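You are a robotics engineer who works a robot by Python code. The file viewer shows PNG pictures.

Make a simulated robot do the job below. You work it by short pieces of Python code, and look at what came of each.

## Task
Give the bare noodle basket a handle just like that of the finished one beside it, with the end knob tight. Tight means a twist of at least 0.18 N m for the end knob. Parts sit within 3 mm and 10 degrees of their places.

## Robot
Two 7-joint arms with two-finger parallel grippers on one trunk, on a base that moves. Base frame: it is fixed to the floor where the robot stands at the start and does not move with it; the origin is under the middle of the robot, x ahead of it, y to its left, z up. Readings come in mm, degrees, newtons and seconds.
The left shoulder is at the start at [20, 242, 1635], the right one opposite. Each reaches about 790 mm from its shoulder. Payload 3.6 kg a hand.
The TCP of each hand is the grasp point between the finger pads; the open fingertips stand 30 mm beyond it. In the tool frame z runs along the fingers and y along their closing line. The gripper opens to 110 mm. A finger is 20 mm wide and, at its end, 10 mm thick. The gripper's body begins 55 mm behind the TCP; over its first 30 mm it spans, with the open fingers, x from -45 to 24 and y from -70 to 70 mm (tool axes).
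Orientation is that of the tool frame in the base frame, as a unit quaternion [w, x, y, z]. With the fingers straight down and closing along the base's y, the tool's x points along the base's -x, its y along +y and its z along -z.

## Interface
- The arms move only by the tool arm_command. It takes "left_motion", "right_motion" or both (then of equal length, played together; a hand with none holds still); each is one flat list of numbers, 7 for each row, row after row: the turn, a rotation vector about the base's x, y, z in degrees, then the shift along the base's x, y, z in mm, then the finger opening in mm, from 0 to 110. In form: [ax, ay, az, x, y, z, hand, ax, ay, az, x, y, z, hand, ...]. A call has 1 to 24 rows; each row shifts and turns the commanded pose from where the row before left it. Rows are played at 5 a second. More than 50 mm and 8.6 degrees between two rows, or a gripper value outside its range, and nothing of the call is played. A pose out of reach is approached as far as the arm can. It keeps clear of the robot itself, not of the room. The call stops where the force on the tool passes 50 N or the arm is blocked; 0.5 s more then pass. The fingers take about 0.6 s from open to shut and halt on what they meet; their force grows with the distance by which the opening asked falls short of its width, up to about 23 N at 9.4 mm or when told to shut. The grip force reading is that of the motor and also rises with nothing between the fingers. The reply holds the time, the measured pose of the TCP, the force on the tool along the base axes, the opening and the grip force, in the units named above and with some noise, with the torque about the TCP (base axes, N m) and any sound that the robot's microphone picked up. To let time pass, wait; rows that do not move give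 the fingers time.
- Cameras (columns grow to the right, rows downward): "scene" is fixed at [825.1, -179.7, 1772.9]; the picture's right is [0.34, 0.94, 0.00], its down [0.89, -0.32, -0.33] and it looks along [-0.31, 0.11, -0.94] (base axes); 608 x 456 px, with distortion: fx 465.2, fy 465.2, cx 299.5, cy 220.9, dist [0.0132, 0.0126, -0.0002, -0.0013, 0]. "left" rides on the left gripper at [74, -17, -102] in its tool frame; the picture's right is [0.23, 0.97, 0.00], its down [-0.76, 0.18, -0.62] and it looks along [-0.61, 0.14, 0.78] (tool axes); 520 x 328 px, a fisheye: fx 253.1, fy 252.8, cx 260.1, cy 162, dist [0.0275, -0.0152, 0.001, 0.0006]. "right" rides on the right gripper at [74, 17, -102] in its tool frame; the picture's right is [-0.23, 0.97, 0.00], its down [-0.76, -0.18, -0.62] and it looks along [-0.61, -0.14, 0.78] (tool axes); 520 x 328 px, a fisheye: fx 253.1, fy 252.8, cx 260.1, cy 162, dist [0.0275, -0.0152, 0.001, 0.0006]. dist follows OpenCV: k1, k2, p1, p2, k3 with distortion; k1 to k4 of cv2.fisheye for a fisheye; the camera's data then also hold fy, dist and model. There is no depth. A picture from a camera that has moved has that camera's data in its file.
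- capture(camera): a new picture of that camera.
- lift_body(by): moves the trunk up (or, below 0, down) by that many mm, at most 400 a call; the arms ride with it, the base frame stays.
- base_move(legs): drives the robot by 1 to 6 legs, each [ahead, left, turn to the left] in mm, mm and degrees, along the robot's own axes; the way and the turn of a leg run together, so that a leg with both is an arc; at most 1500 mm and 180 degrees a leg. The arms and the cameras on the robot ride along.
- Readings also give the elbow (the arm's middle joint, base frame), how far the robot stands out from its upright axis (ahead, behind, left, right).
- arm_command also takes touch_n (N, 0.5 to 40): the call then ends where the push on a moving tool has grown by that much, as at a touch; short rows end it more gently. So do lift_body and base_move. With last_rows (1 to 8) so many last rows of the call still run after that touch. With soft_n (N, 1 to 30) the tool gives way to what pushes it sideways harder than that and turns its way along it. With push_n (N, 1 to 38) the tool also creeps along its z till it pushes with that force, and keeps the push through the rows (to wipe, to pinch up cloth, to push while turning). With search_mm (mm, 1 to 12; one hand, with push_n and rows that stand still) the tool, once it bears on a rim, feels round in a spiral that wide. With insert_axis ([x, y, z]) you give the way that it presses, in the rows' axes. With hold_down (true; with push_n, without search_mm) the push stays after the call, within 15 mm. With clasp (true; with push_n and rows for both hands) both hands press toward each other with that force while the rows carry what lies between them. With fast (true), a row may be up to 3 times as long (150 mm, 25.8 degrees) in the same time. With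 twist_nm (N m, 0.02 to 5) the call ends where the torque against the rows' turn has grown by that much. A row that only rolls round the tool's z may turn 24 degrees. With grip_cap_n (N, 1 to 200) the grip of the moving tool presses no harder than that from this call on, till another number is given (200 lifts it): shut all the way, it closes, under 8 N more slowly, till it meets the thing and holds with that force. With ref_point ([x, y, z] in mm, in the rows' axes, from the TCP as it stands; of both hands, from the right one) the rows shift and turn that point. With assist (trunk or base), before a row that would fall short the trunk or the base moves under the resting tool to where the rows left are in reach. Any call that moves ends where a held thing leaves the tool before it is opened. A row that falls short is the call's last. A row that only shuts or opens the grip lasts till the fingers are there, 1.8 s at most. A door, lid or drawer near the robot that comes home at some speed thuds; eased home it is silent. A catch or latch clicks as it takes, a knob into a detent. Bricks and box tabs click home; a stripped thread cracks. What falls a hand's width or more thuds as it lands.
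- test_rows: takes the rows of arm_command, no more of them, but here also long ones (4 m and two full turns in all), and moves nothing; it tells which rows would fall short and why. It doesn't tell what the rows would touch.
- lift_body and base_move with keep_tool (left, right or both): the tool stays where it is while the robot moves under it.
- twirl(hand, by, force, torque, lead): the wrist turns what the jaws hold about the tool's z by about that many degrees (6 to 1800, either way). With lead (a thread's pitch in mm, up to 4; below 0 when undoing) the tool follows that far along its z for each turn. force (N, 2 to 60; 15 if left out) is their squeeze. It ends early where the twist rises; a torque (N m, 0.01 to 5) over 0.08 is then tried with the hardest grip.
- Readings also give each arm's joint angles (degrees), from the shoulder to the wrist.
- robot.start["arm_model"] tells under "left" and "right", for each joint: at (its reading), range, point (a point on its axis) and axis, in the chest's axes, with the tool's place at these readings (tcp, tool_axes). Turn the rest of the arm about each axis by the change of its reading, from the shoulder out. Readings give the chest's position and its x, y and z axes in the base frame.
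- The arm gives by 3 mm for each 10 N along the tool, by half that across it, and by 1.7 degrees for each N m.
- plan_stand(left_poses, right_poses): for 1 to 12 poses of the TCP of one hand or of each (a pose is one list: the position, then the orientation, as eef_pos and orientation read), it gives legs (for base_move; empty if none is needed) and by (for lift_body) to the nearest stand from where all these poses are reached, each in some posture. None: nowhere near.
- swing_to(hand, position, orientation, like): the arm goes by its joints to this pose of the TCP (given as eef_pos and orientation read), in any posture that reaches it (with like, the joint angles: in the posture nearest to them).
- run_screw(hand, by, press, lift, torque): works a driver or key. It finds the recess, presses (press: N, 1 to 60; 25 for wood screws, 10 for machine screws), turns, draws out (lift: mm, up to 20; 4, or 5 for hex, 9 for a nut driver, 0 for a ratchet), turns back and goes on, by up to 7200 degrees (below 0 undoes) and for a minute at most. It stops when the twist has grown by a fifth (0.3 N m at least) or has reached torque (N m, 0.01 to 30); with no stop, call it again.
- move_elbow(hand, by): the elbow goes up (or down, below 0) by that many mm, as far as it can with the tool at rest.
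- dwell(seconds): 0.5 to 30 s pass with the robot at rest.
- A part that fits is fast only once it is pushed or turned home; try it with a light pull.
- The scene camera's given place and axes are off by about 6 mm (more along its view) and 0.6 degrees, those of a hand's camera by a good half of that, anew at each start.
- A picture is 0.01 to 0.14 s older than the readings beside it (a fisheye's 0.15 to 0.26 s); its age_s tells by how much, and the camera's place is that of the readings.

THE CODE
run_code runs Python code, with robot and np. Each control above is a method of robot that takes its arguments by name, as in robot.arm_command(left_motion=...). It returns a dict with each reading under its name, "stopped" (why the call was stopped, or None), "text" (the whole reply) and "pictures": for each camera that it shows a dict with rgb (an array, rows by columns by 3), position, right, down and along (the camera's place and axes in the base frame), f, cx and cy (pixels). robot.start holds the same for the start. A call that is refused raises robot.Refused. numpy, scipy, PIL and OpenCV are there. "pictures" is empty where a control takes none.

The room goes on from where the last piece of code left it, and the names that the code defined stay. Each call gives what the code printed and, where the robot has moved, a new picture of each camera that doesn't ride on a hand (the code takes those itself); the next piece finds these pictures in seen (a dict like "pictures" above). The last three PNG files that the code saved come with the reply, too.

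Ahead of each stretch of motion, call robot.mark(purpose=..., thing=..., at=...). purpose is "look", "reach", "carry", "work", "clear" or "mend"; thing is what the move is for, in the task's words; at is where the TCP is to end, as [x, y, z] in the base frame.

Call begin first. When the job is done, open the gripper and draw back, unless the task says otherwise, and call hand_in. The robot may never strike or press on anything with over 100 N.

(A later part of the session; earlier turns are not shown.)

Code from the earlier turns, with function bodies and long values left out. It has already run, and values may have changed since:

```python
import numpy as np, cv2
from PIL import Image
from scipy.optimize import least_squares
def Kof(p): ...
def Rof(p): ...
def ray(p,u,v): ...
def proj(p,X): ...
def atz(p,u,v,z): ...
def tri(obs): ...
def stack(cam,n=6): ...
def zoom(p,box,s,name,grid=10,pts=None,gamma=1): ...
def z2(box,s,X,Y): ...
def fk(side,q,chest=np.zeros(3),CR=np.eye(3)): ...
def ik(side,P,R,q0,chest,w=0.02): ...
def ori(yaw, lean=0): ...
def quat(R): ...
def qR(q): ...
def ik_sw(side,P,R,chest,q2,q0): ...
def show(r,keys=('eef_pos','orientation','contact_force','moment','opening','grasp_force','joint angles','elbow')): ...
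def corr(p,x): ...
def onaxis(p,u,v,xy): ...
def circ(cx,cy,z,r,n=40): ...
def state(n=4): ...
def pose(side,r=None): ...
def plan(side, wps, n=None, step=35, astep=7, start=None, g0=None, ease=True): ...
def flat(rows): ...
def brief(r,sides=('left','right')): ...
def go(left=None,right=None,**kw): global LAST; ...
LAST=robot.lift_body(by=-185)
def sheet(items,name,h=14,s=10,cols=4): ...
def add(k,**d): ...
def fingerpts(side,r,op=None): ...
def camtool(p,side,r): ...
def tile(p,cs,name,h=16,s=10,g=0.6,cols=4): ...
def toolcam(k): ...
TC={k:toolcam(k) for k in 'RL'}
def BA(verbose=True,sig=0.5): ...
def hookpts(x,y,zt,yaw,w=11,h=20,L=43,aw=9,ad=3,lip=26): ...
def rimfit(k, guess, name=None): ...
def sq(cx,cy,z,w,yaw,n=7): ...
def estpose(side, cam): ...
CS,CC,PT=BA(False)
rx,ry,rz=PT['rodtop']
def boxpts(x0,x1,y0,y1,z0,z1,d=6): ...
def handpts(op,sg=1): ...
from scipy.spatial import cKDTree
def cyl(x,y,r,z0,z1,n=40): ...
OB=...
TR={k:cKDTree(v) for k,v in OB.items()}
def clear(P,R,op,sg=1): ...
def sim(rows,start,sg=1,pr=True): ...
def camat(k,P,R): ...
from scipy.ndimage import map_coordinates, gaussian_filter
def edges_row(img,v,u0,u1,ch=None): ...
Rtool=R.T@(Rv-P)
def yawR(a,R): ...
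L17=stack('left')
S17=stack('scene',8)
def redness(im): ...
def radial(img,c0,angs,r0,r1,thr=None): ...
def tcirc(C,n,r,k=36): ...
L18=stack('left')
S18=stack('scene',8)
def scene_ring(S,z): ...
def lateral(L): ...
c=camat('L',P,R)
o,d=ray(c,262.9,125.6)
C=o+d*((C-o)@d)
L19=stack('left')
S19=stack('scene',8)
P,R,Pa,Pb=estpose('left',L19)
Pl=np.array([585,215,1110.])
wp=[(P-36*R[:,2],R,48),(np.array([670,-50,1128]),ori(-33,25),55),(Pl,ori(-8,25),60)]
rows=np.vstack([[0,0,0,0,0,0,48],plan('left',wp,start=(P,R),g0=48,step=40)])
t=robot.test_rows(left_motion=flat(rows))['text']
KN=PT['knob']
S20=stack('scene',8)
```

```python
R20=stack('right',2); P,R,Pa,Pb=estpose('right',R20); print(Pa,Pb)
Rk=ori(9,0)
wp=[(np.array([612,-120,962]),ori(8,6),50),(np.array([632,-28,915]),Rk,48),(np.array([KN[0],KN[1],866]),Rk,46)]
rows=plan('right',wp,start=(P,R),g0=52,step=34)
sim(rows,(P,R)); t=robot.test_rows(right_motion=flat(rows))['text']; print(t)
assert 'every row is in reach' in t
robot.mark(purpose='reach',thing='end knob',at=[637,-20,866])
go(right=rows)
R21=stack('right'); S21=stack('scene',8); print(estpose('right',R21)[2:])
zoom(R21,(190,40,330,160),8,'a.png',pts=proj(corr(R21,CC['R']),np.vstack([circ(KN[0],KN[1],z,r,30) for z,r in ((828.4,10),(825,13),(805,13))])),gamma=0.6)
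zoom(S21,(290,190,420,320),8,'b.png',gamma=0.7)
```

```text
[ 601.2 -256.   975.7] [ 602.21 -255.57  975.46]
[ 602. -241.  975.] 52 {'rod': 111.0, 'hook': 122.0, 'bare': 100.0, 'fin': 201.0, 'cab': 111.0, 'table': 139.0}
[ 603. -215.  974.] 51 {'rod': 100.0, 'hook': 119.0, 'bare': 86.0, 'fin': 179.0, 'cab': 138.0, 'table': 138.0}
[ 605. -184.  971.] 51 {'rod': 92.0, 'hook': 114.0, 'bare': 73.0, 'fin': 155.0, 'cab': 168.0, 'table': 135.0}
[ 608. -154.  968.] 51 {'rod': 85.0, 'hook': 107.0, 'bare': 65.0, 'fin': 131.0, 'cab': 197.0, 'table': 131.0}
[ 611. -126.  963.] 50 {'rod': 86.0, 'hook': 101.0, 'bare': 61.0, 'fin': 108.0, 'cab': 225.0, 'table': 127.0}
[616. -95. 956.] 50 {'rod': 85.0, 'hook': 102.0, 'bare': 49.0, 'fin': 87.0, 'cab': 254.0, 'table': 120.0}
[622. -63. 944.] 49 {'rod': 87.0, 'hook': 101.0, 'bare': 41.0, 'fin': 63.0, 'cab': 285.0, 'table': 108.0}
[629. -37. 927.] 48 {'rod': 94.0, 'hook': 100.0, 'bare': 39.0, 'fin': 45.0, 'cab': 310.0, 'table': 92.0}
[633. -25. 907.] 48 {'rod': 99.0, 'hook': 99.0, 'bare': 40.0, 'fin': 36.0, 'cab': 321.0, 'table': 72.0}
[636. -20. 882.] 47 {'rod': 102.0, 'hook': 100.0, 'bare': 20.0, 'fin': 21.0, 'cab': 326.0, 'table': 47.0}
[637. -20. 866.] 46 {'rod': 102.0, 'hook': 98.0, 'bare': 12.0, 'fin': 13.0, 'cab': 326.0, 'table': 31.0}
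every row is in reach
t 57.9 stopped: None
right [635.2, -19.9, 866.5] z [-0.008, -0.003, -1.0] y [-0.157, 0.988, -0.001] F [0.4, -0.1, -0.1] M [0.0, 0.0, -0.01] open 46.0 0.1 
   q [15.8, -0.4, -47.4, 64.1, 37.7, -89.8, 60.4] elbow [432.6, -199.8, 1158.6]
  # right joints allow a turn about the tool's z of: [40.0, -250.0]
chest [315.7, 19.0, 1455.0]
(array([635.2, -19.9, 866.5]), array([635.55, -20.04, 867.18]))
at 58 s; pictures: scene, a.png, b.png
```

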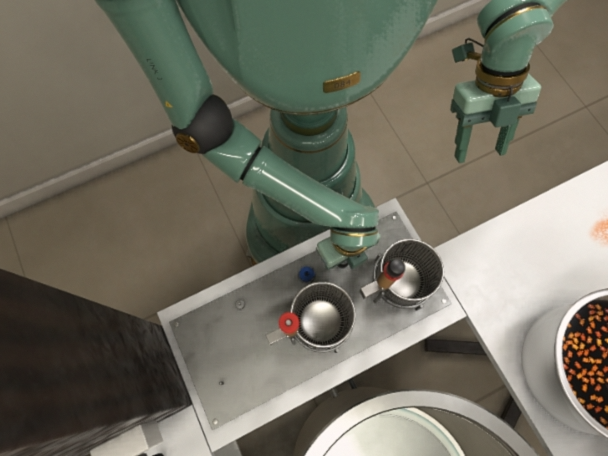

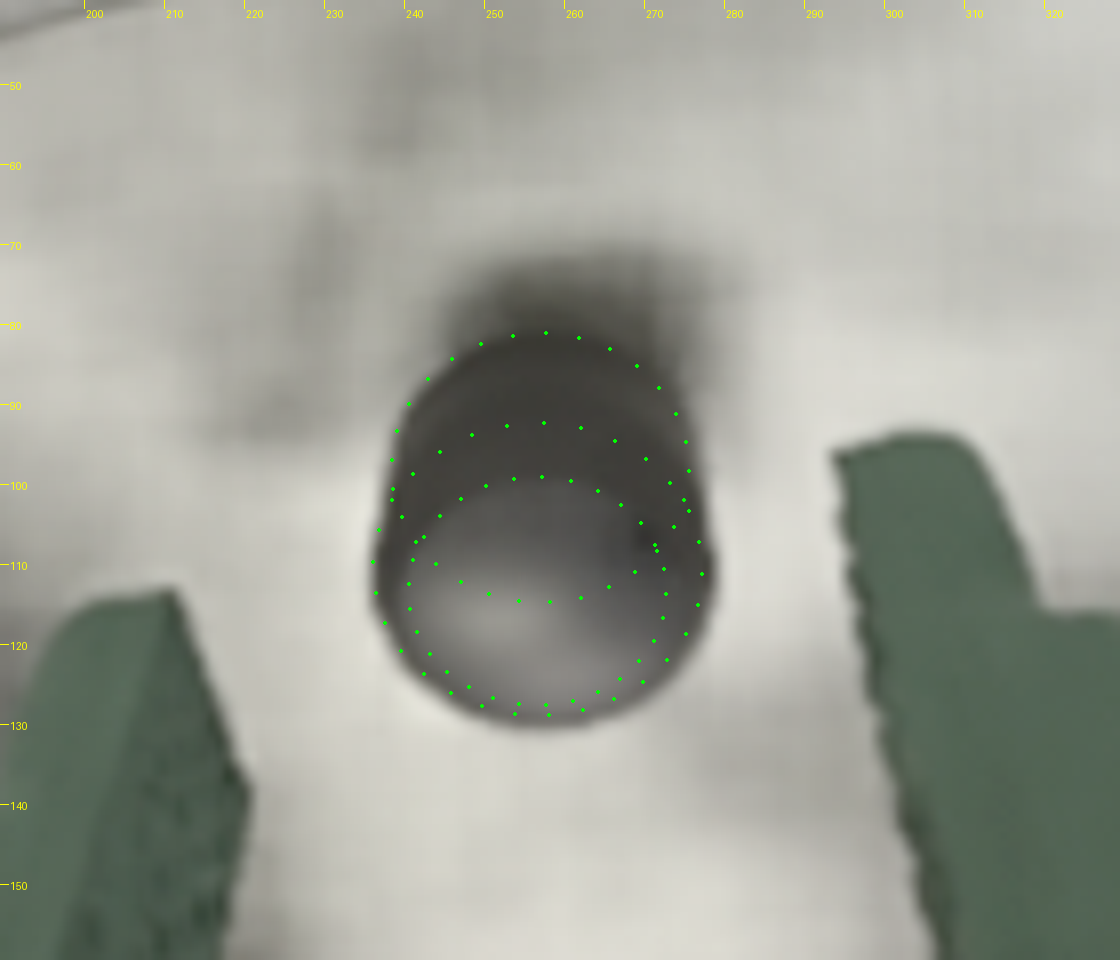

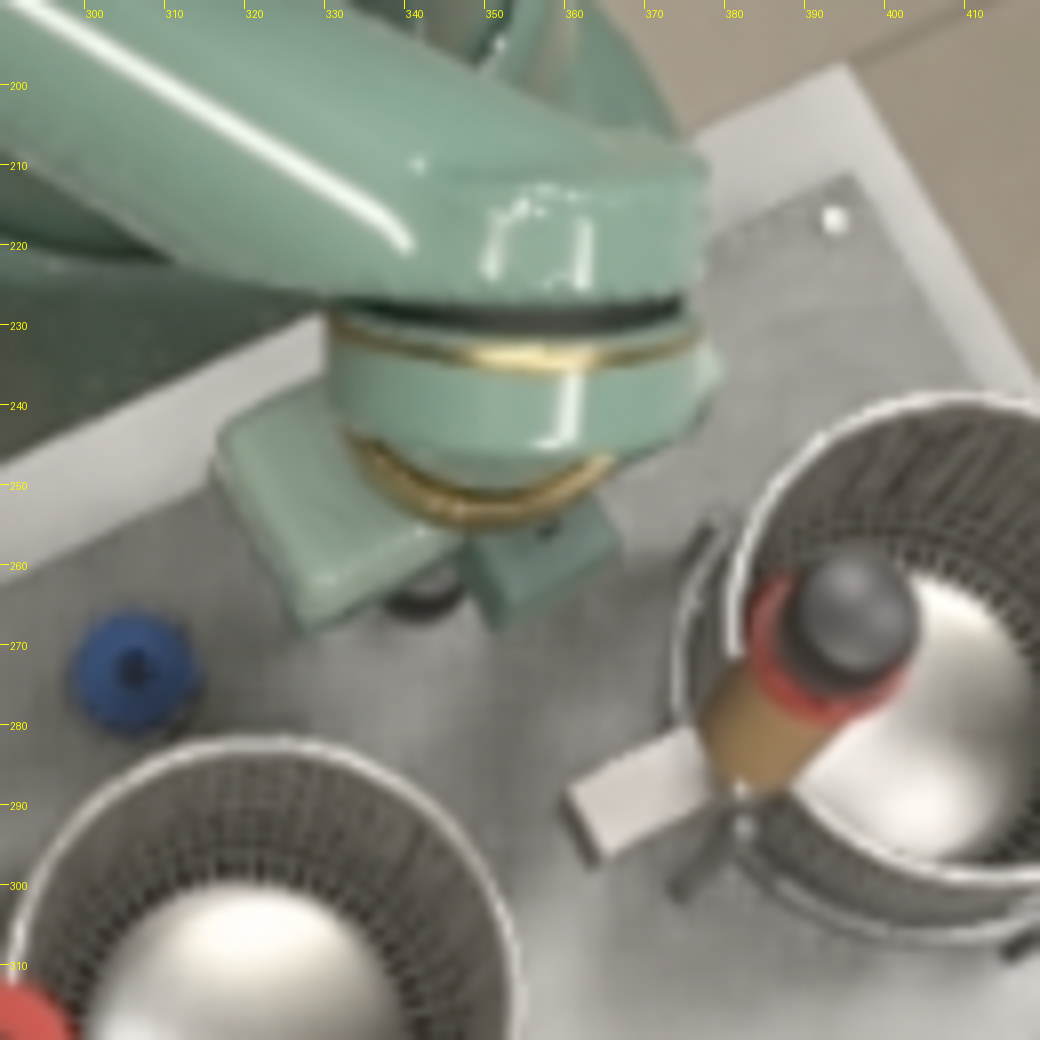

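```python
P,R,Pa,Pb=estpose('right',R21)
Tk=np.array([637.5,-19.5,840.5])
rows=plan('right',[(Tk,Rk,40)],start=(Pb,R),n=3)
rows[:,3:5]=np.array([[.7],[.3],[0]])*rows[:,3:5].sum(0)
robot.mark(purpose='reach',thing='end knob',at=Tk.round().tolist())
go(right=np.vstack([rows,[0,0,0,0,0,0,40]]))
R22=stack('right'); print(estpose('right',R22)[2:])
P,R,Pa,Pb=estpose('right',R22)
ct=corr(TC['R'],CC['R'])
def toolcirc(z,r,x=0,y=0): return circ(x,y,z,r,30)
zoom(R22,(190,60,330,180),8,'a.png',pts=proj(ct,np.vstack([toolcirc(Pb[2]-z,r) for z,r in ((828.4,10),(825,13.2),(805,13.2))])),gamma=0.6)
```

```text
t 59.4 stopped: None
right [638.2, -21.4, 839.8] z [0.006, 0.0, -1.0] y [-0.157, 0.988, -0.0] F [-0.2, 0.9, 0.1] M [-0.02, 0.01, 0.01] open 39.9 0.0 
   q [18.0, -2.2, -49.0, 54.6, 35.3, -80.4, 56.7] elbow [447.1, -192.2, 1164.8]
  # right joints allow a turn about the tool's z of: [40.0, -250.0]
chest [315.8, 18.9, 1455.0]
(array([638.2, -21.4, 839.8]), array([639.86, -19.8 , 839.32]))
at 59 s; pictures: scene, a.png
```

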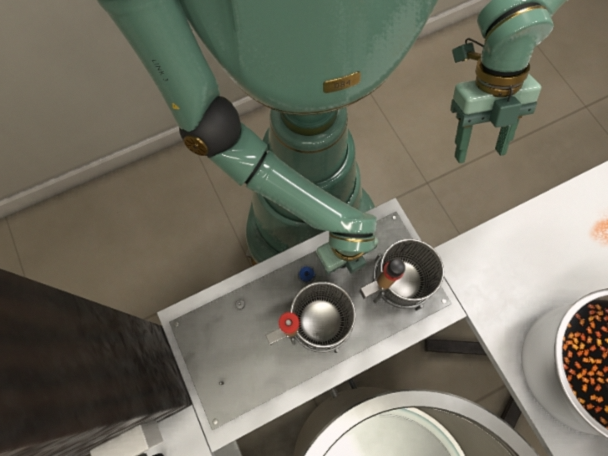

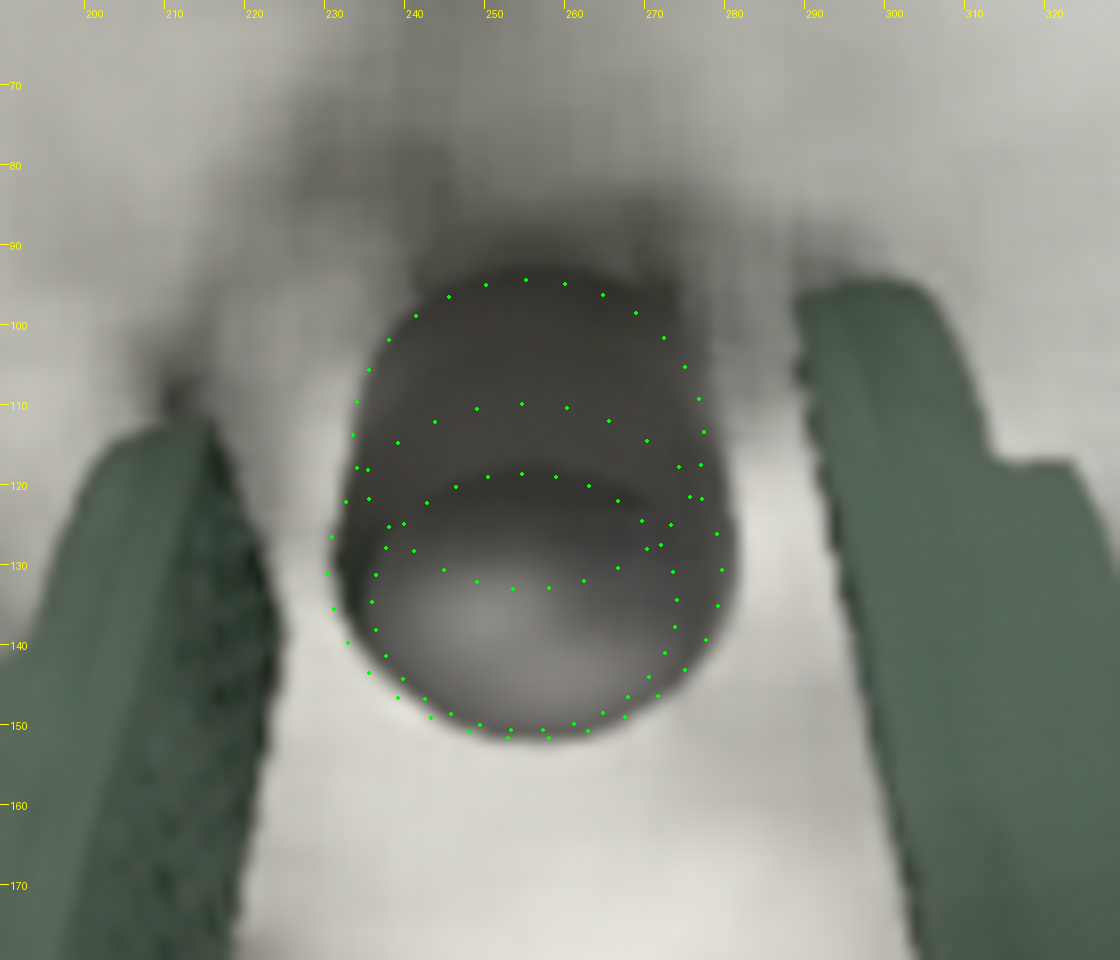

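```python
go(right=[[0,0,0,0,0,0,13]])
R23=stack('right'); P,R,Pa,Pb=estpose('right',R23); print(Pa,Pb)
zoom(R23,(190,60,330,180),8,'a.png',pts=proj(ct,np.vstack([toolcirc(839.5-z,r) for z,r in ((828.4,10),(825,13.2),(805,13.2))])),gamma=0.6)
ch=np.array(LAST['chest position'])
for yaw in (9,40,70,100):
    Tq=np.array([rx,ry,1056+9+34.5]); Rq=ori(yaw,0)
    wp=[(P+[-1,0,30],R,13),(np.array([640,-45,990]),ori(9+(yaw-9)*.25,0),13),(np.array([690,-125,1098]),ori(9+(yaw-9)*.75,0),13),(Tq,Rq,13)]
    rows=plan('right',wp,start=(P,R),g0=13,step=34)
    print(yaw,len(rows),robot.test_rows(right_motion=flat(rows))['text'])
    for q2 in (10,20,30):
        q,e=ik_sw('right',Tq,Rq,ch,q2,np.array(LAST['right_joint angles'])); print('  ',q.round(0),round(e,1))
```

```text
t 60.0 stopped: None
right [637.7, -19.2, 841.2] z [0.006, 0.0, -1.0] y [-0.157, 0.988, -0.0] F [0.0, -0.3, 0.0] M [0.02, 0.03, 0.02] open 27.2 22.9 
   q [17.8, -2.0, -48.9, 55.0, 35.3, -80.7, 56.7] elbow [443.3, -189.4, 1162.6]
  # right joints allow a turn about the tool's z of: [40.0, -250.0]
chest [315.8, 18.8, 1455.0]
[637.7 -19.2 841.2] [640.26 -21.54 839.  ]
9 14 every row is in reach
   [  25.   10.  -19.   96.   86. -157.   81.] 0.0
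   [  30.   20.  -32.   96.   90. -144.   82.] 0.0
   [  40.   30.  -49.   96.   93. -127.   81.] 0.0
40 14 every row is in reach
   [  25.   10.  -19.   96.   86. -157.   50.] 0.0
   [  30.   20.  -32.   96.   90. -144.   51.] 0.0
   [  40.   30.  -49.   96.   93. -127.   50.] 0.0
70 14 every row is in reach
   [  25.   10.  -19.   96.   86. -157.   20.] 0.0
   [  30.   20.  -32.   96.   90. -144.   21.] 0.0
   [  40.   30.  -49.   96.   93. -127.   20.] 0.0
100 18 every row is in reach
   [  25.   10.  -19.   96.   86. -157.  -10.] 0.0
   [  30.   20.  -32.   96.   90. -144.   -9.] 0.0
   [  40.   30.  -49.   96.   93. -127.  -10.] 0.0
at 60 s; pictures: scene, a.png
```

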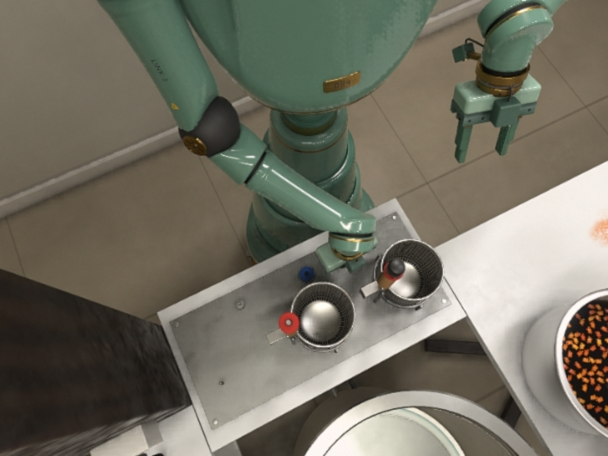

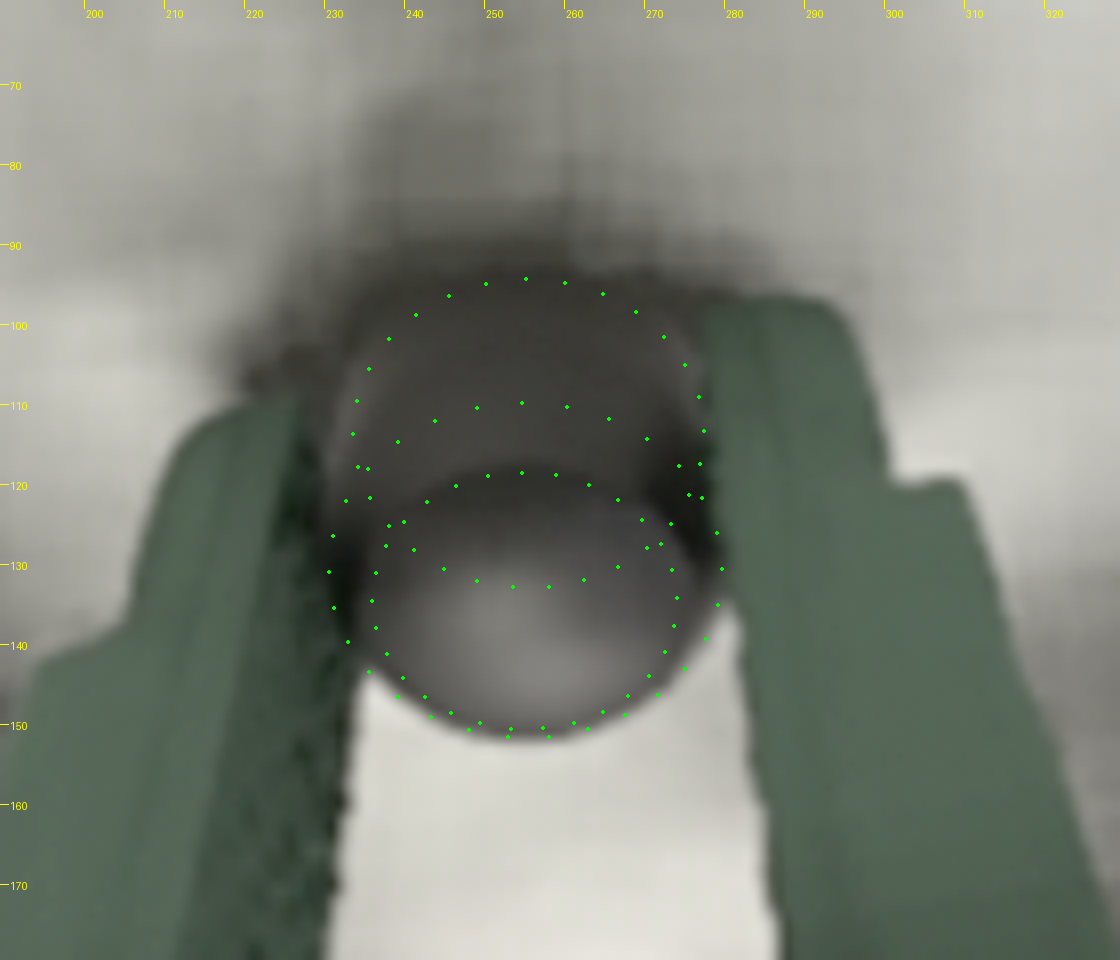

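```python
for yaw in (9,60,100):
    Tq=np.array([rx,ry,1056+9+34.5]); Rq=ori(yaw,0)
    wp=[(P+[-1,0,30],R,13),(np.array([640,-45,990]),ori(9+(yaw-9)*.25,0),13),(np.array([690,-125,1098]),ori(9+(yaw-9)*.75,0),13),(Tq,Rq,13)]
    rows=plan('right',wp,start=(P,R),g0=13,step=34)
    extra=[[0,0,0,0,0,-12,13]]+[[0,0,-40,0,0,0,13]]*5
    print(yaw,len(rows),robot.test_rows(right_motion=flat(np.vstack([rows,extra])))['text'])
```

```text
9 14 right hand would fall short: row 19, 20 (row 19: the arm would meet the robot's body; short by 0.0 mm and 43.0 degrees; another posture of the arm reaches the last pose; with assist the robot looks for a place from which the rows are in reach)
60 14 right hand would fall short: row 20 (row 20: the arm would meet the robot's body; short by 1.0 mm and 31.0 degrees; another posture of the arm reaches the last pose; with assist the robot looks for a place from which the rows are in reach)
100 18 every row is in reach
at 60 s; pictures: scene
```

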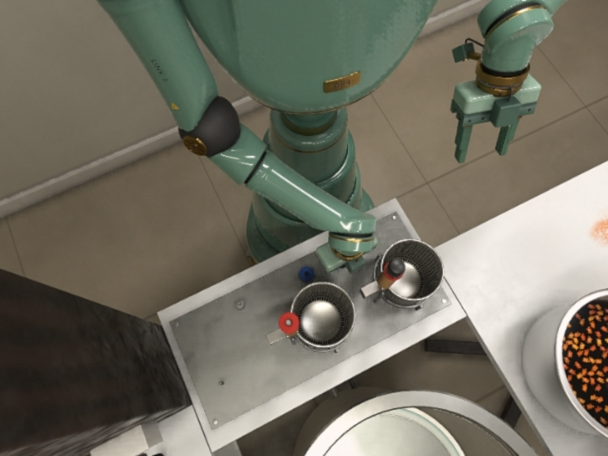

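```python
yaw=90
Tq=np.array([rx,ry,1056+10+34.5]); Rq=ori(yaw,0)
wp=[(P+[-1,0,45],R,13),(np.array([636,-45,985]),ori(25,0),13),(np.array([668,-105,1085]),ori(55,0),13),(np.array([715,-152,1105]),ori(78,0),13),(Tq,Rq,13)]
rows=plan('right',wp,start=(P,R),g0=13,step=34,astep=7.5)
sim(rows,(P,R)); t=robot.test_rows(right_motion=flat(rows))['text']; print(t,np.linalg.norm(rows[:,:3],axis=1).max())
assert 'every row is in reach' in t
robot.mark(purpose='carry',thing='end knob onto the rod',at=Tq.round().tolist())
go(right=rows)
R24=stack('right'); S24=stack('scene',8); L24=stack('left'); print(estpose('right',R24)[2:])
zoom(R24,(190,30,330,180),7,'a.png',pts=proj(corr(R24,CC['R']),np.vstack([circ(rx,ry,z,r,30) for z,r in ((1045,15.7),(1034,15.7),(1056,4))])),gamma=0.7)
zoom(S24,(230,250,350,370),8,'b.png',gamma=0.7)
Image.fromarray(L24['rgb']).resize((1040,656),Image.BICUBIC).save('left.png')
```

```text
[639. -20. 854.] 13 {'rod': 101.0, 'hook': 96.0, 'bare': 11.0, 'fin': 12.0, 'cab': 325.0, 'table': 19.0}
[638. -20. 880.] 13 {'rod': 101.0, 'hook': 99.0, 'bare': 18.0, 'fin': 19.0, 'cab': 325.0, 'table': 44.0}
[637. -23. 910.] 13 {'rod': 99.0, 'hook': 99.0, 'bare': 45.0, 'fin': 32.0, 'cab': 322.0, 'table': 75.0}
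[637. -30. 940.] 13 {'rod': 92.0, 'hook': 102.0, 'bare': 45.0, 'fin': 36.0, 'cab': 314.0, 'table': 105.0}
[636. -39. 970.] 13 {'rod': 84.0, 'hook': 113.0, 'bare': 47.0, 'fin': 41.0, 'cab': 304.0, 'table': 135.0}
[636. -49. 996.] 13 {'rod': 77.0, 'hook': 127.0, 'bare': 59.0, 'fin': 47.0, 'cab': 294.0, 'table': 161.0}
[ 641.  -61. 1023.] 13 {'rod': 74.0, 'hook': 127.0, 'bare': 77.0, 'fin': 51.0, 'cab': 282.0, 'table': 188.0}
[ 648.  -75. 1049.] 13 {'rod': 79.0, 'hook': 125.0, 'bare': 99.0, 'fin': 64.0, 'cab': 269.0, 'table': 214.0}
[ 658.  -90. 1070.] 13 {'rod': 83.0, 'hook': 126.0, 'bare': 119.0, 'fin': 81.0, 'cab': 255.0, 'table': 235.0}
[ 667. -104. 1084.] 13 {'rod': 71.0, 'hook': 126.0, 'bare': 133.0, 'fin': 97.0, 'cab': 240.0, 'table': 249.0}
[ 678. -118. 1093.] 13 {'rod': 56.0, 'hook': 125.0, 'bare': 142.0, 'fin': 109.0, 'cab': 217.0, 'table': 258.0}
[ 692. -132. 1100.] 13 {'rod': 42.0, 'hook': 125.0, 'bare': 149.0, 'fin': 121.0, 'cab': 196.0, 'table': 265.0}
[ 707. -146. 1104.] 13 {'rod': 30.0, 'hook': 125.0, 'bare': 153.0, 'fin': 132.0, 'cab': 176.0, 'table': 269.0}
[ 723. -158. 1105.] 13 {'rod': 19.0, 'hook': 125.0, 'bare': 154.0, 'fin': 141.0, 'cab': 158.0, 'table': 270.0}
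[ 739. -168. 1103.] 13 {'rod': 17.0, 'hook': 123.0, 'bare': 152.0, 'fin': 148.0, 'cab': 144.0, 'table': 268.0}
[ 747. -173. 1100.] 13 {'rod': 15.0, 'hook': 121.0, 'bare': 150.0, 'fin': 152.0, 'cab': 137.0, 'table': 266.0}
every row is in reach 6.686946655568023
t 63.7 stopped: None
right [747.8, -171.0, 1099.6] z [-0.003, -0.003, -1.0] y [-1.0, 0.0, 0.003] F [0.3, 0.9, -0.3] M [-0.02, -0.03, -0.01] open 27.2 22.7 
   q [35.5, 23.9, -39.5, 94.9, 91.9, -136.7, 1.0] elbow [517.0, -336.6, 1227.6]
  # right joints allow a turn about the tool's z of: [170.0, -170.0]
chest [315.7, 18.8, 1455.0]
(array([ 747.8, -171. , 1099.6]), array([ 748.73, -171.38, 1100.26]))
at 64 s; pictures: scene, a.png, b.png, left.png
```

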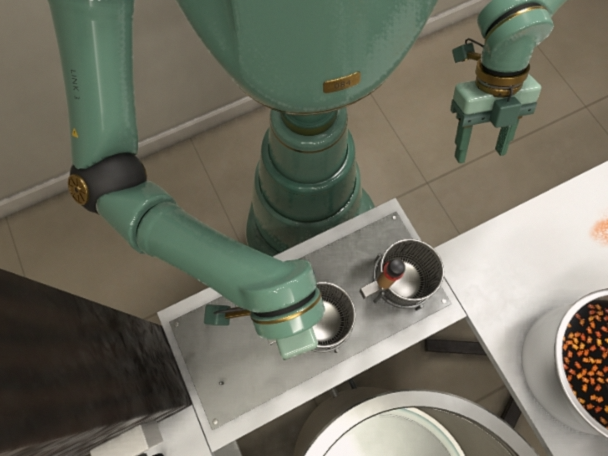

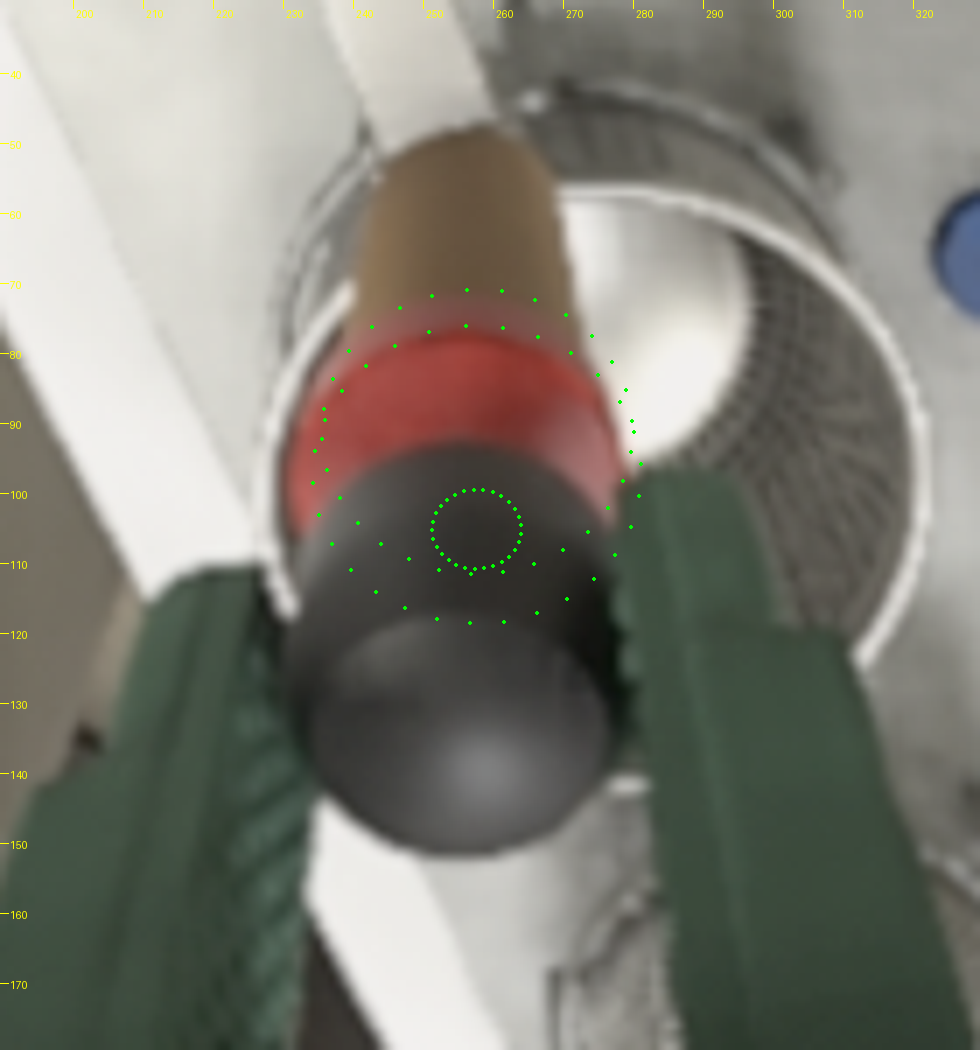

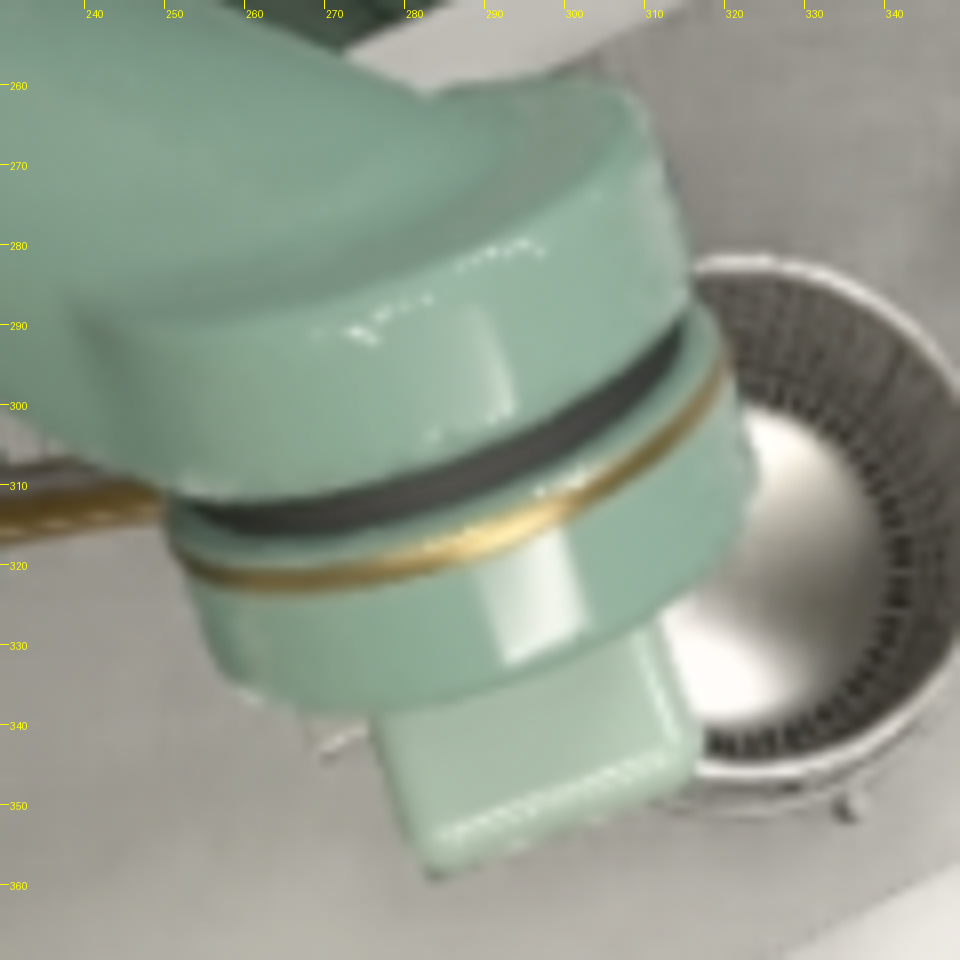

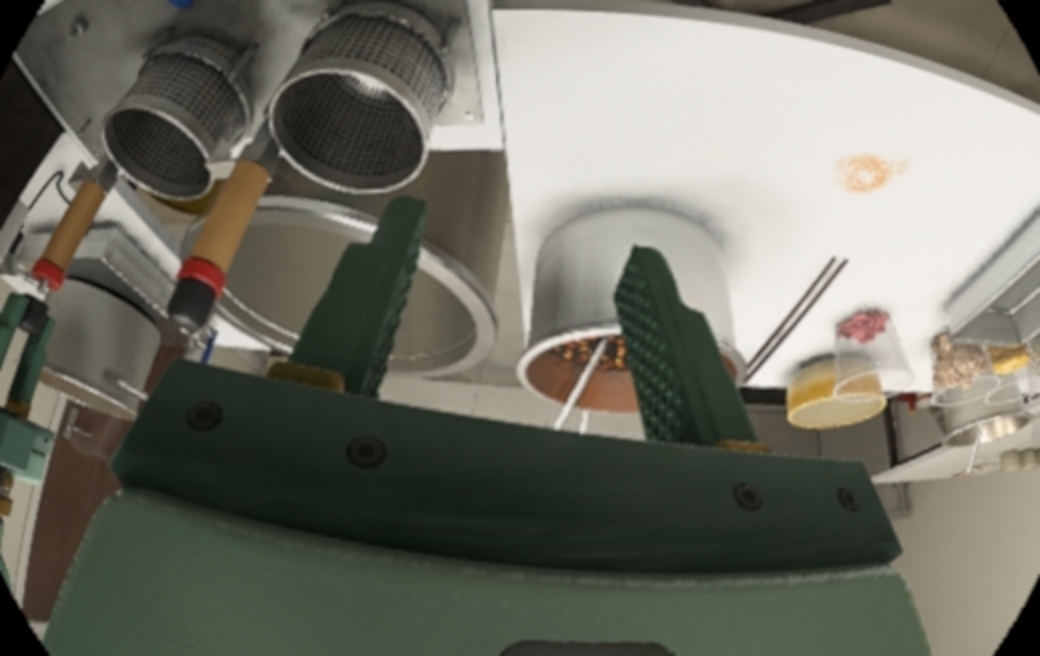

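```python
def grad_edge(im,c0,angs,r0,r1,w=(1,1,1)):
    out=[]
    for a in np.radians(angs):
        rs=np.arange(r0,r1,0.05); u=c0[0]+rs*np.cos(a); v=c0[1]+rs*np.sin(a)
        p=np.stack([map_coordinates(im[...,k].astype(float),[v,u],order=3)*w[k] for k in range(3)],1)
        g=np.linalg.norm(np.gradient(p,axis=0),axis=1); i=g.argmax(); out.append((u[i],v[i]))
    return np.array(out)
im=R24['rgb']
Er=grad_edge(im,(254,98),np.r_[np.arange(170,200,8),np.arange(240,345,10)],19,26)
Ek=grad_edge(im,(255,114),np.arange(215,325,10),18,25)
Et=grad_edge(im,(255,131),np.arange(45,140,10),18,25)
def fitc(E,z,r=None):
    XY=np.array([atz(ct,u,v,z)[:2] for u,v in E])
    s=least_squares(lambda x:np.hypot(*(XY-x[:2]).T)-(r or x[2]),[0,0,14],loss='soft_l1',f_scale=.2); return s.x.round(2),s.fun.std().round(2)
for z in (54,55.5,57): print('ring',z,fitc(Er,z),fitc(Er,z,15.5))
for z in (33,34.5,36): print('knob bottom',z,fitc(Ek,z),fitc(Ek,z,13.5))
for z in (13,14.5,16): print('knob top',z,fitc(Et,z),fitc(Et,z,13.5))
zoom(R24,(215,60,295,165),10,'a.png',pts=np.vstack([Er,Ek,Et]),gamma=0.7)
zoom(L24,(0,110,60,190),14,'b.png',gamma=0.7,pts=proj(corr(L24,CC['L']),[[rx,ry,z] for z in (1034,1045,1056,1066,1090)]))
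```

```text
ring 54 (array([-0.85, -0.72, 18.06]), np.float64(0.57)) (array([ 1.95, -0.53, 14.  ]), np.float64(1.11))
ring 55.5 (array([-1.53, -0.9 , 18.23]), np.float64(0.58)) (array([ 1.44, -0.65, 14.  ]), np.float64(1.17))
ring 57 (array([-2.2 , -1.07, 18.4 ]), np.float64(0.58)) (array([ 0.94, -0.78, 14.  ]), np.float64(1.24))
knob bottom 33 (array([ 1.77,  0.44, 13.23]), np.float64(0.06)) (array([ 1.46,  0.4 , 14.  ]), np.float64(0.07))
knob bottom 34.5 (array([ 1.01,  0.24, 13.38]), np.float64(0.06)) (array([ 0.87,  0.23, 14.  ]), np.float64(0.06))
knob bottom 36 (array([ 0.26,  0.05, 13.52]), np.float64(0.06)) (array([ 0.29,  0.05, 14.  ]), np.float64(0.06))
knob top 13 (array([-1.24, -0.32, 11.39]), np.float64(0.08)) (array([ 1.02,  0.2 , 14.  ]), np.float64(0.26))
knob top 14.5 (array([-2.16, -0.55, 11.54]), np.float64(0.08)) (array([-0.06, -0.07, 14.  ]), np.float64(0.25))
knob top 16 (array([-3.09, -0.79, 11.69]), np.float64(0.08)) (array([-1.14, -0.34, 14.  ]), np.float64(0.24))
at 64 s; pictures: a.png, b.png
```

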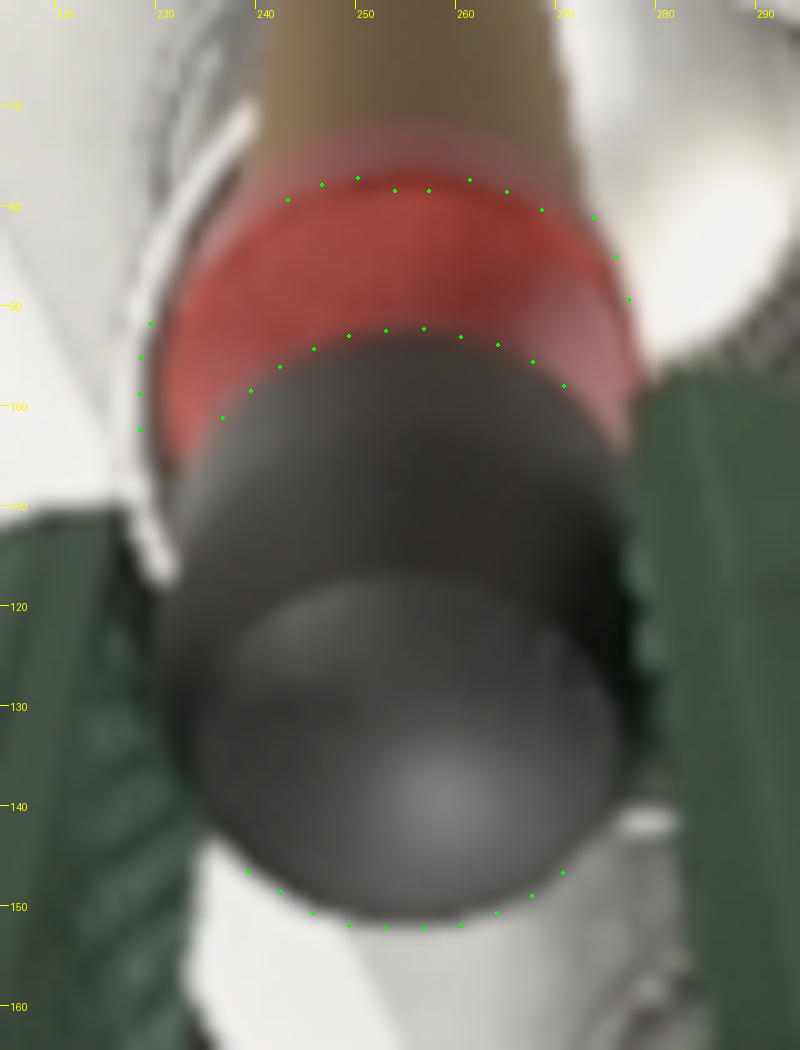

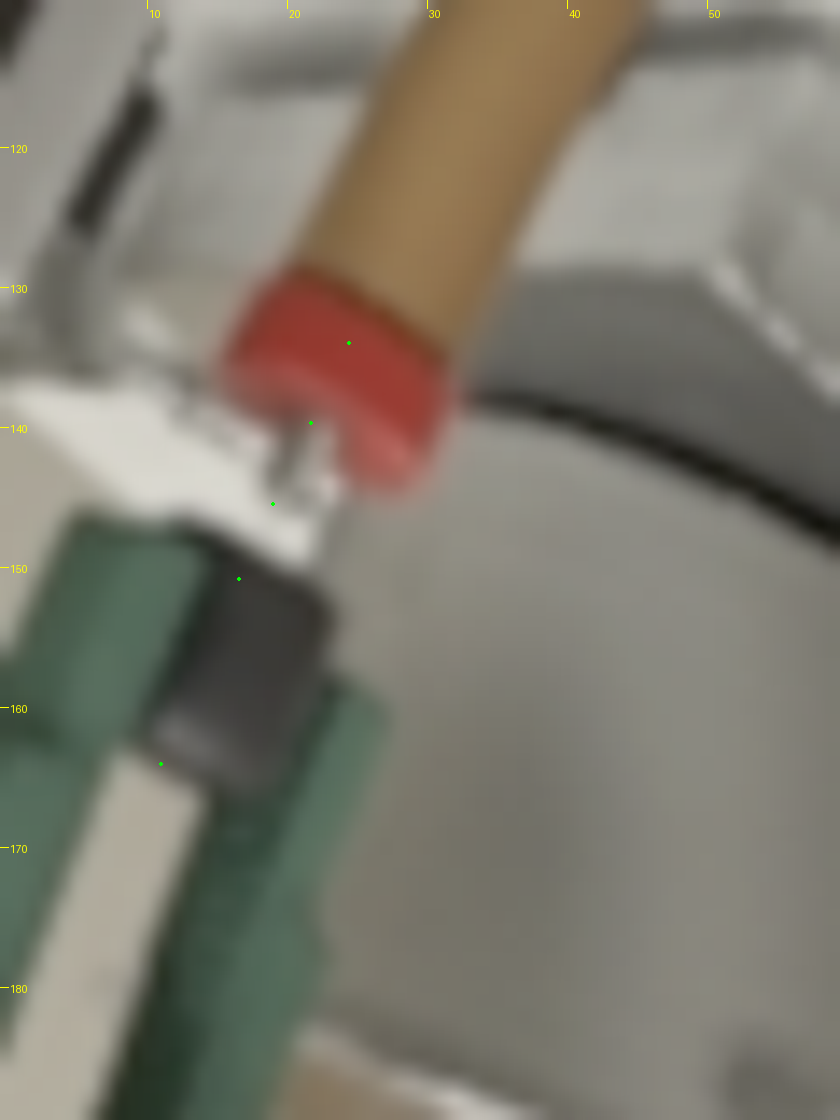

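```python
rd=S20['rgb'][...,0].astype(float)-S20['rgb'][...,1]
E=radial(rd,proj(CS['S'],[rx,ry,1044]),np.arange(150,400,10),7,13.5); XY=np.array([atz(CS['S'],u,v,1044)[:2] for u,v in E])
sr=least_squares(lambda x:np.hypot(*(XY-x[:2]).T)-x[2],[rx,ry,15]).x; print('ring on rod',sr-[rx,ry,0])
rd=im[...,0].astype(float)-im[...,1]
E1=radial(rd,(254,98),np.r_[np.arange(168,205,6),np.arange(325,352,6)],20,28)
E2=radial(rd,(254,98),np.arange(230,315,7),17.5,24.5)
Er=np.vstack([E1,E2])
for z in (54,55.5,57): print('ring',z,fitc(Er,z),fitc(Er,z,16))
woodE=[(v,edges_row(im,v,a-2.5,a+2.5),edges_row(im,v,b-2.5,b+2.5)) for v,a,b in [(58,241.5,269.5),(61,241,270),(64,240.5,270.5),(72,239,272)]]
def azt(u,v): d=ray(ct,u,v)[1]; return np.arctan2(d[1],-d[0])
aw=np.array([[azt(a,v),azt(b,v)] for v,a,b in woodE]); d0=np.hypot(*ct['position'][:2])
print(np.array(woodE),'wood lateral',(aw.mean(1)-np.arctan2(-ct['position'][1],ct['position'][0]))*d0,'dia',np.sin(np.diff(aw).T/2)*2*d0)
zoom(R24,(215,40,295,165),9,'a.png',pts=np.vstack([Er,proj(ct,circ(0,0,55.5,16,40))]),gamma=0.7)
```

```text
ring on rod [-0.66  0.81 16.16]
ring 54 (array([ 0.72, -0.24, 16.57]), np.float64(0.29)) (array([ 1.43, -0.38, 14.  ]), np.float64(0.4))
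ring 55.5 (array([ 0.06, -0.42, 16.73]), np.float64(0.3)) (array([ 0.95, -0.62, 14.  ]), np.float64(0.46))
ring 57 (array([-0.6 , -0.59, 16.89]), np.float64(0.3)) (array([ 0.46, -0.85, 14.  ]), np.float64(0.51))
[[ 58.  239.  269.4]
 [ 61.  242.6 270.3]
 [ 64.  241.6 270.4]
 [ 72.  239.9 271.6]] wood lateral [-2.65 -0.31 -0.65 -0.63] dia [[31.2  27.51 27.5  27.5 ]]
at 64 s; pictures: a.png
```

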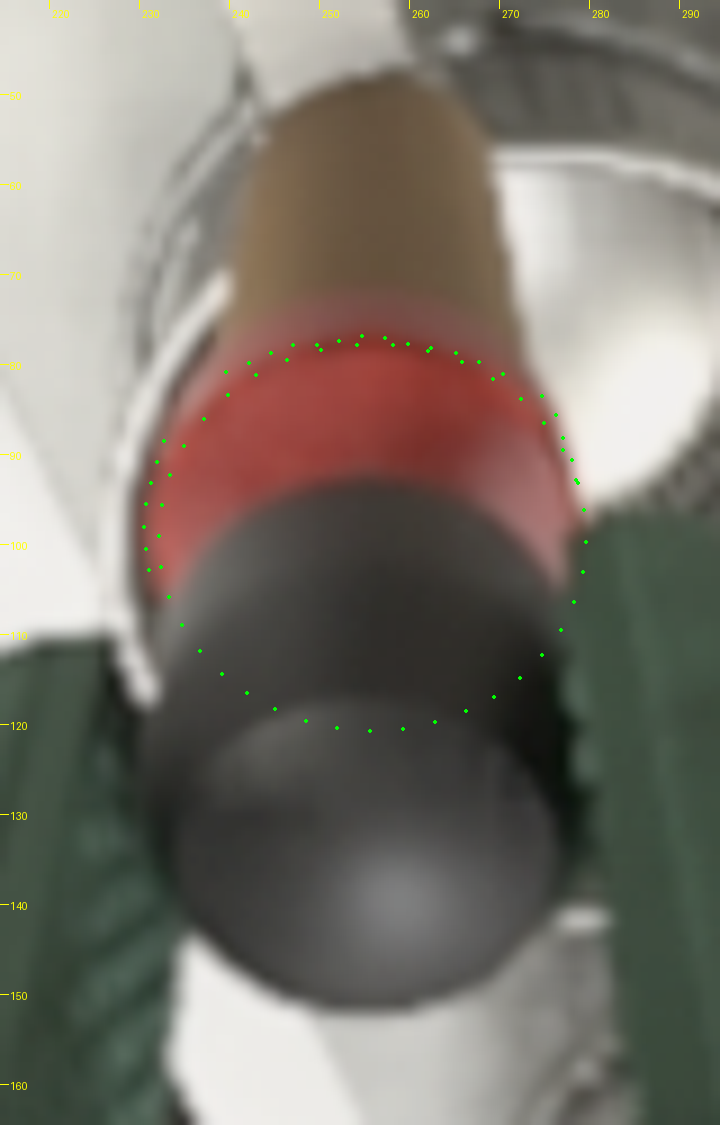

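```python
robot.mark(purpose='carry',thing='end knob onto the rod',at=[749,-172,1088])
rows=[[0,0,0,1.1,-0.6,-3,13],[0,0,0,0,0,-3,13]]+[[0,0,0,0,0,-2,13]]*8
go(right=rows,touch_n=3)
R25=stack('right'); L25=stack('left'); print(estpose('right',R25)[2:])
zoom(R25,(215,40,295,165),9,'a.png',pts=proj(ct,circ(0,0,LAST['right_eef_pos'][2]-1045,16,40)),gamma=0.7)
zoom(L25,(0,110,60,190),14,'b.png',gamma=0.7,pts=proj(corr(L25,CC['L']),[[rx,ry,z] for z in (1034,1045,1056,1066,1090)]))
```

```text
t 65.6 stopped: stopped in row 7 (right hand): the force on the tool changed by as much as was asked; the commanded pose now lies on the row's line, as far along as the tool got
right [747.6, -173.1, 1085.8] z [-0.001, -0.004, -1.0] y [-1.0, 0.003, 0.001] F [0.1, 0.4, 1.3] M [0.0, 0.02, 0.01] open 27.2 23.4 
   q [34.3, 23.3, -39.0, 93.2, 88.3, -133.7, -2.6] elbow [514.2, -330.2, 1222.2]
  # right joints allow a turn about the tool's z of: [190.0, -170.0]
  # stopped in row 7 (right hand): the force on the tool changed by as much as was asked; the commanded pose now lies on the row's line, as far along as the tool got
chest [315.7, 18.7, 1455.0]
(array([ 747.6, -173.1, 1085.8]), array([ 749.89, -173.16, 1085.41]))
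at 66 s; pictures: scene, a.png, b.png
```

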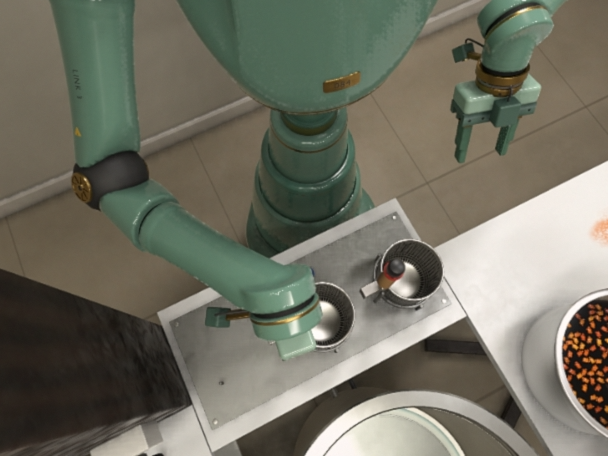

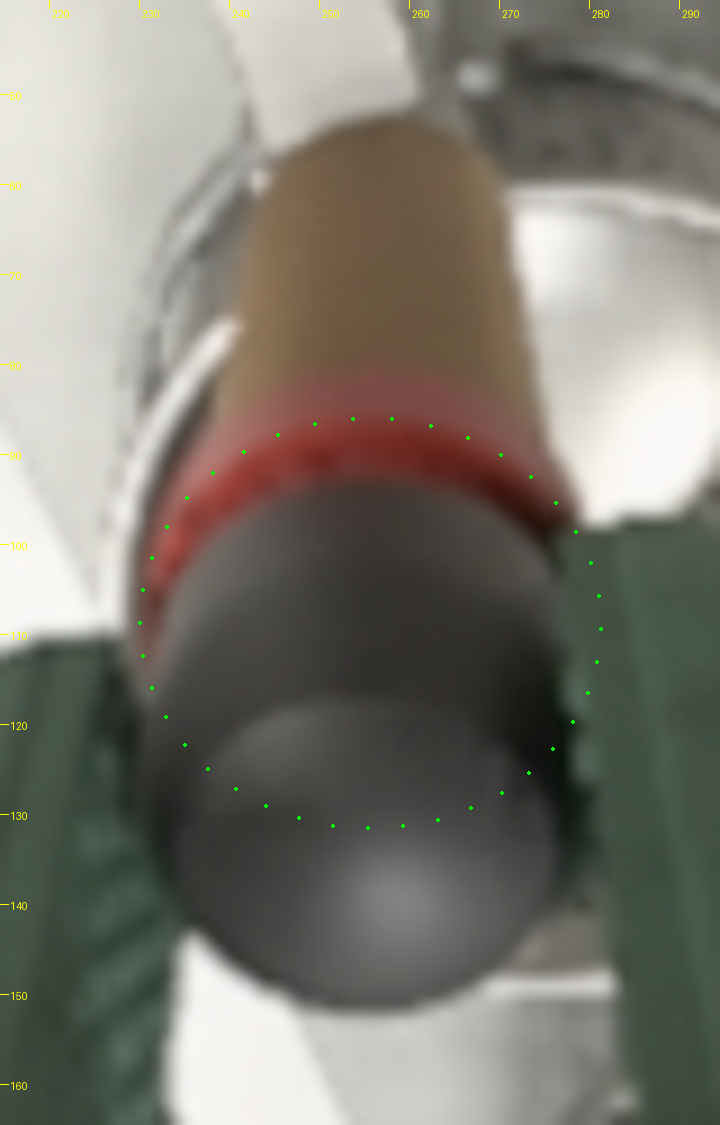

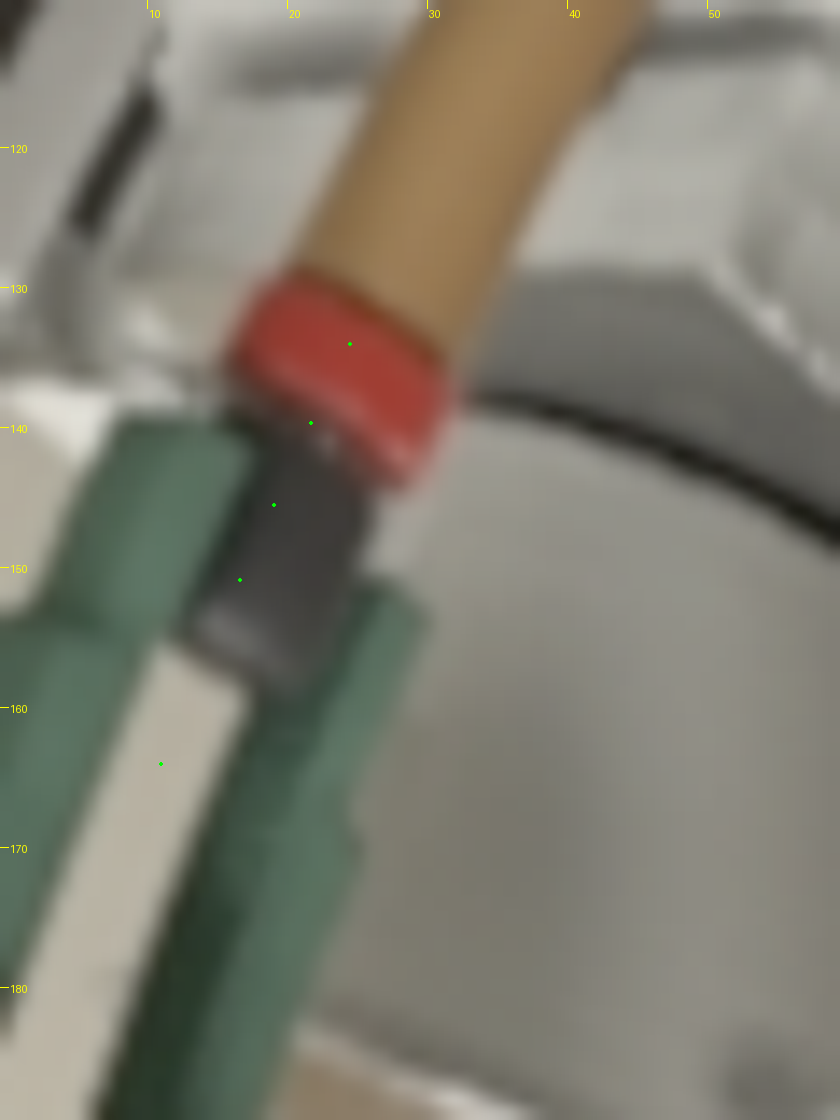

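```python
robot.mark(purpose='work',thing='end knob',at=[748,-173,1083])
LAST=robot.twirl(hand='right',by=540,force=15,torque=0.26,lead=1.25); brief(LAST,['right'])
R26=stack('right'); L26=stack('left'); print(estpose('right',R26)[2:])
zoom(R26,(200,40,310,165),9,'a.png',gamma=0.7)
zoom(L26,(0,110,60,190),14,'b.png',gamma=0.7,pts=proj(corr(L26,CC['L']),[[rx,ry,z] for z in (1034,1045,1056,1066,1090)]))
```

```text
t 100.1 stopped: None
right [748.0, -172.8, 1082.7] z [-0.007, -0.001, -1.0] y [-1.0, 0.003, 0.007] F [0.0, -0.2, 0.0] M [0.0, 0.01, 0.0] open 42.3 0.0 
   q [48.8, 33.8, -63.2, 92.8, 93.5, -112.6, -3.3] elbow [542.8, -377.6, 1280.9]
  # fingers rolled: 540.0
  # strokes: 5
chest [315.9, 18.8, 1455.0]
(array([ 748. , -172.8, 1082.7]), array([ 750.34, -174.23, 1083.44]))
at 100 s; pictures: scene, a.png, b.png
```

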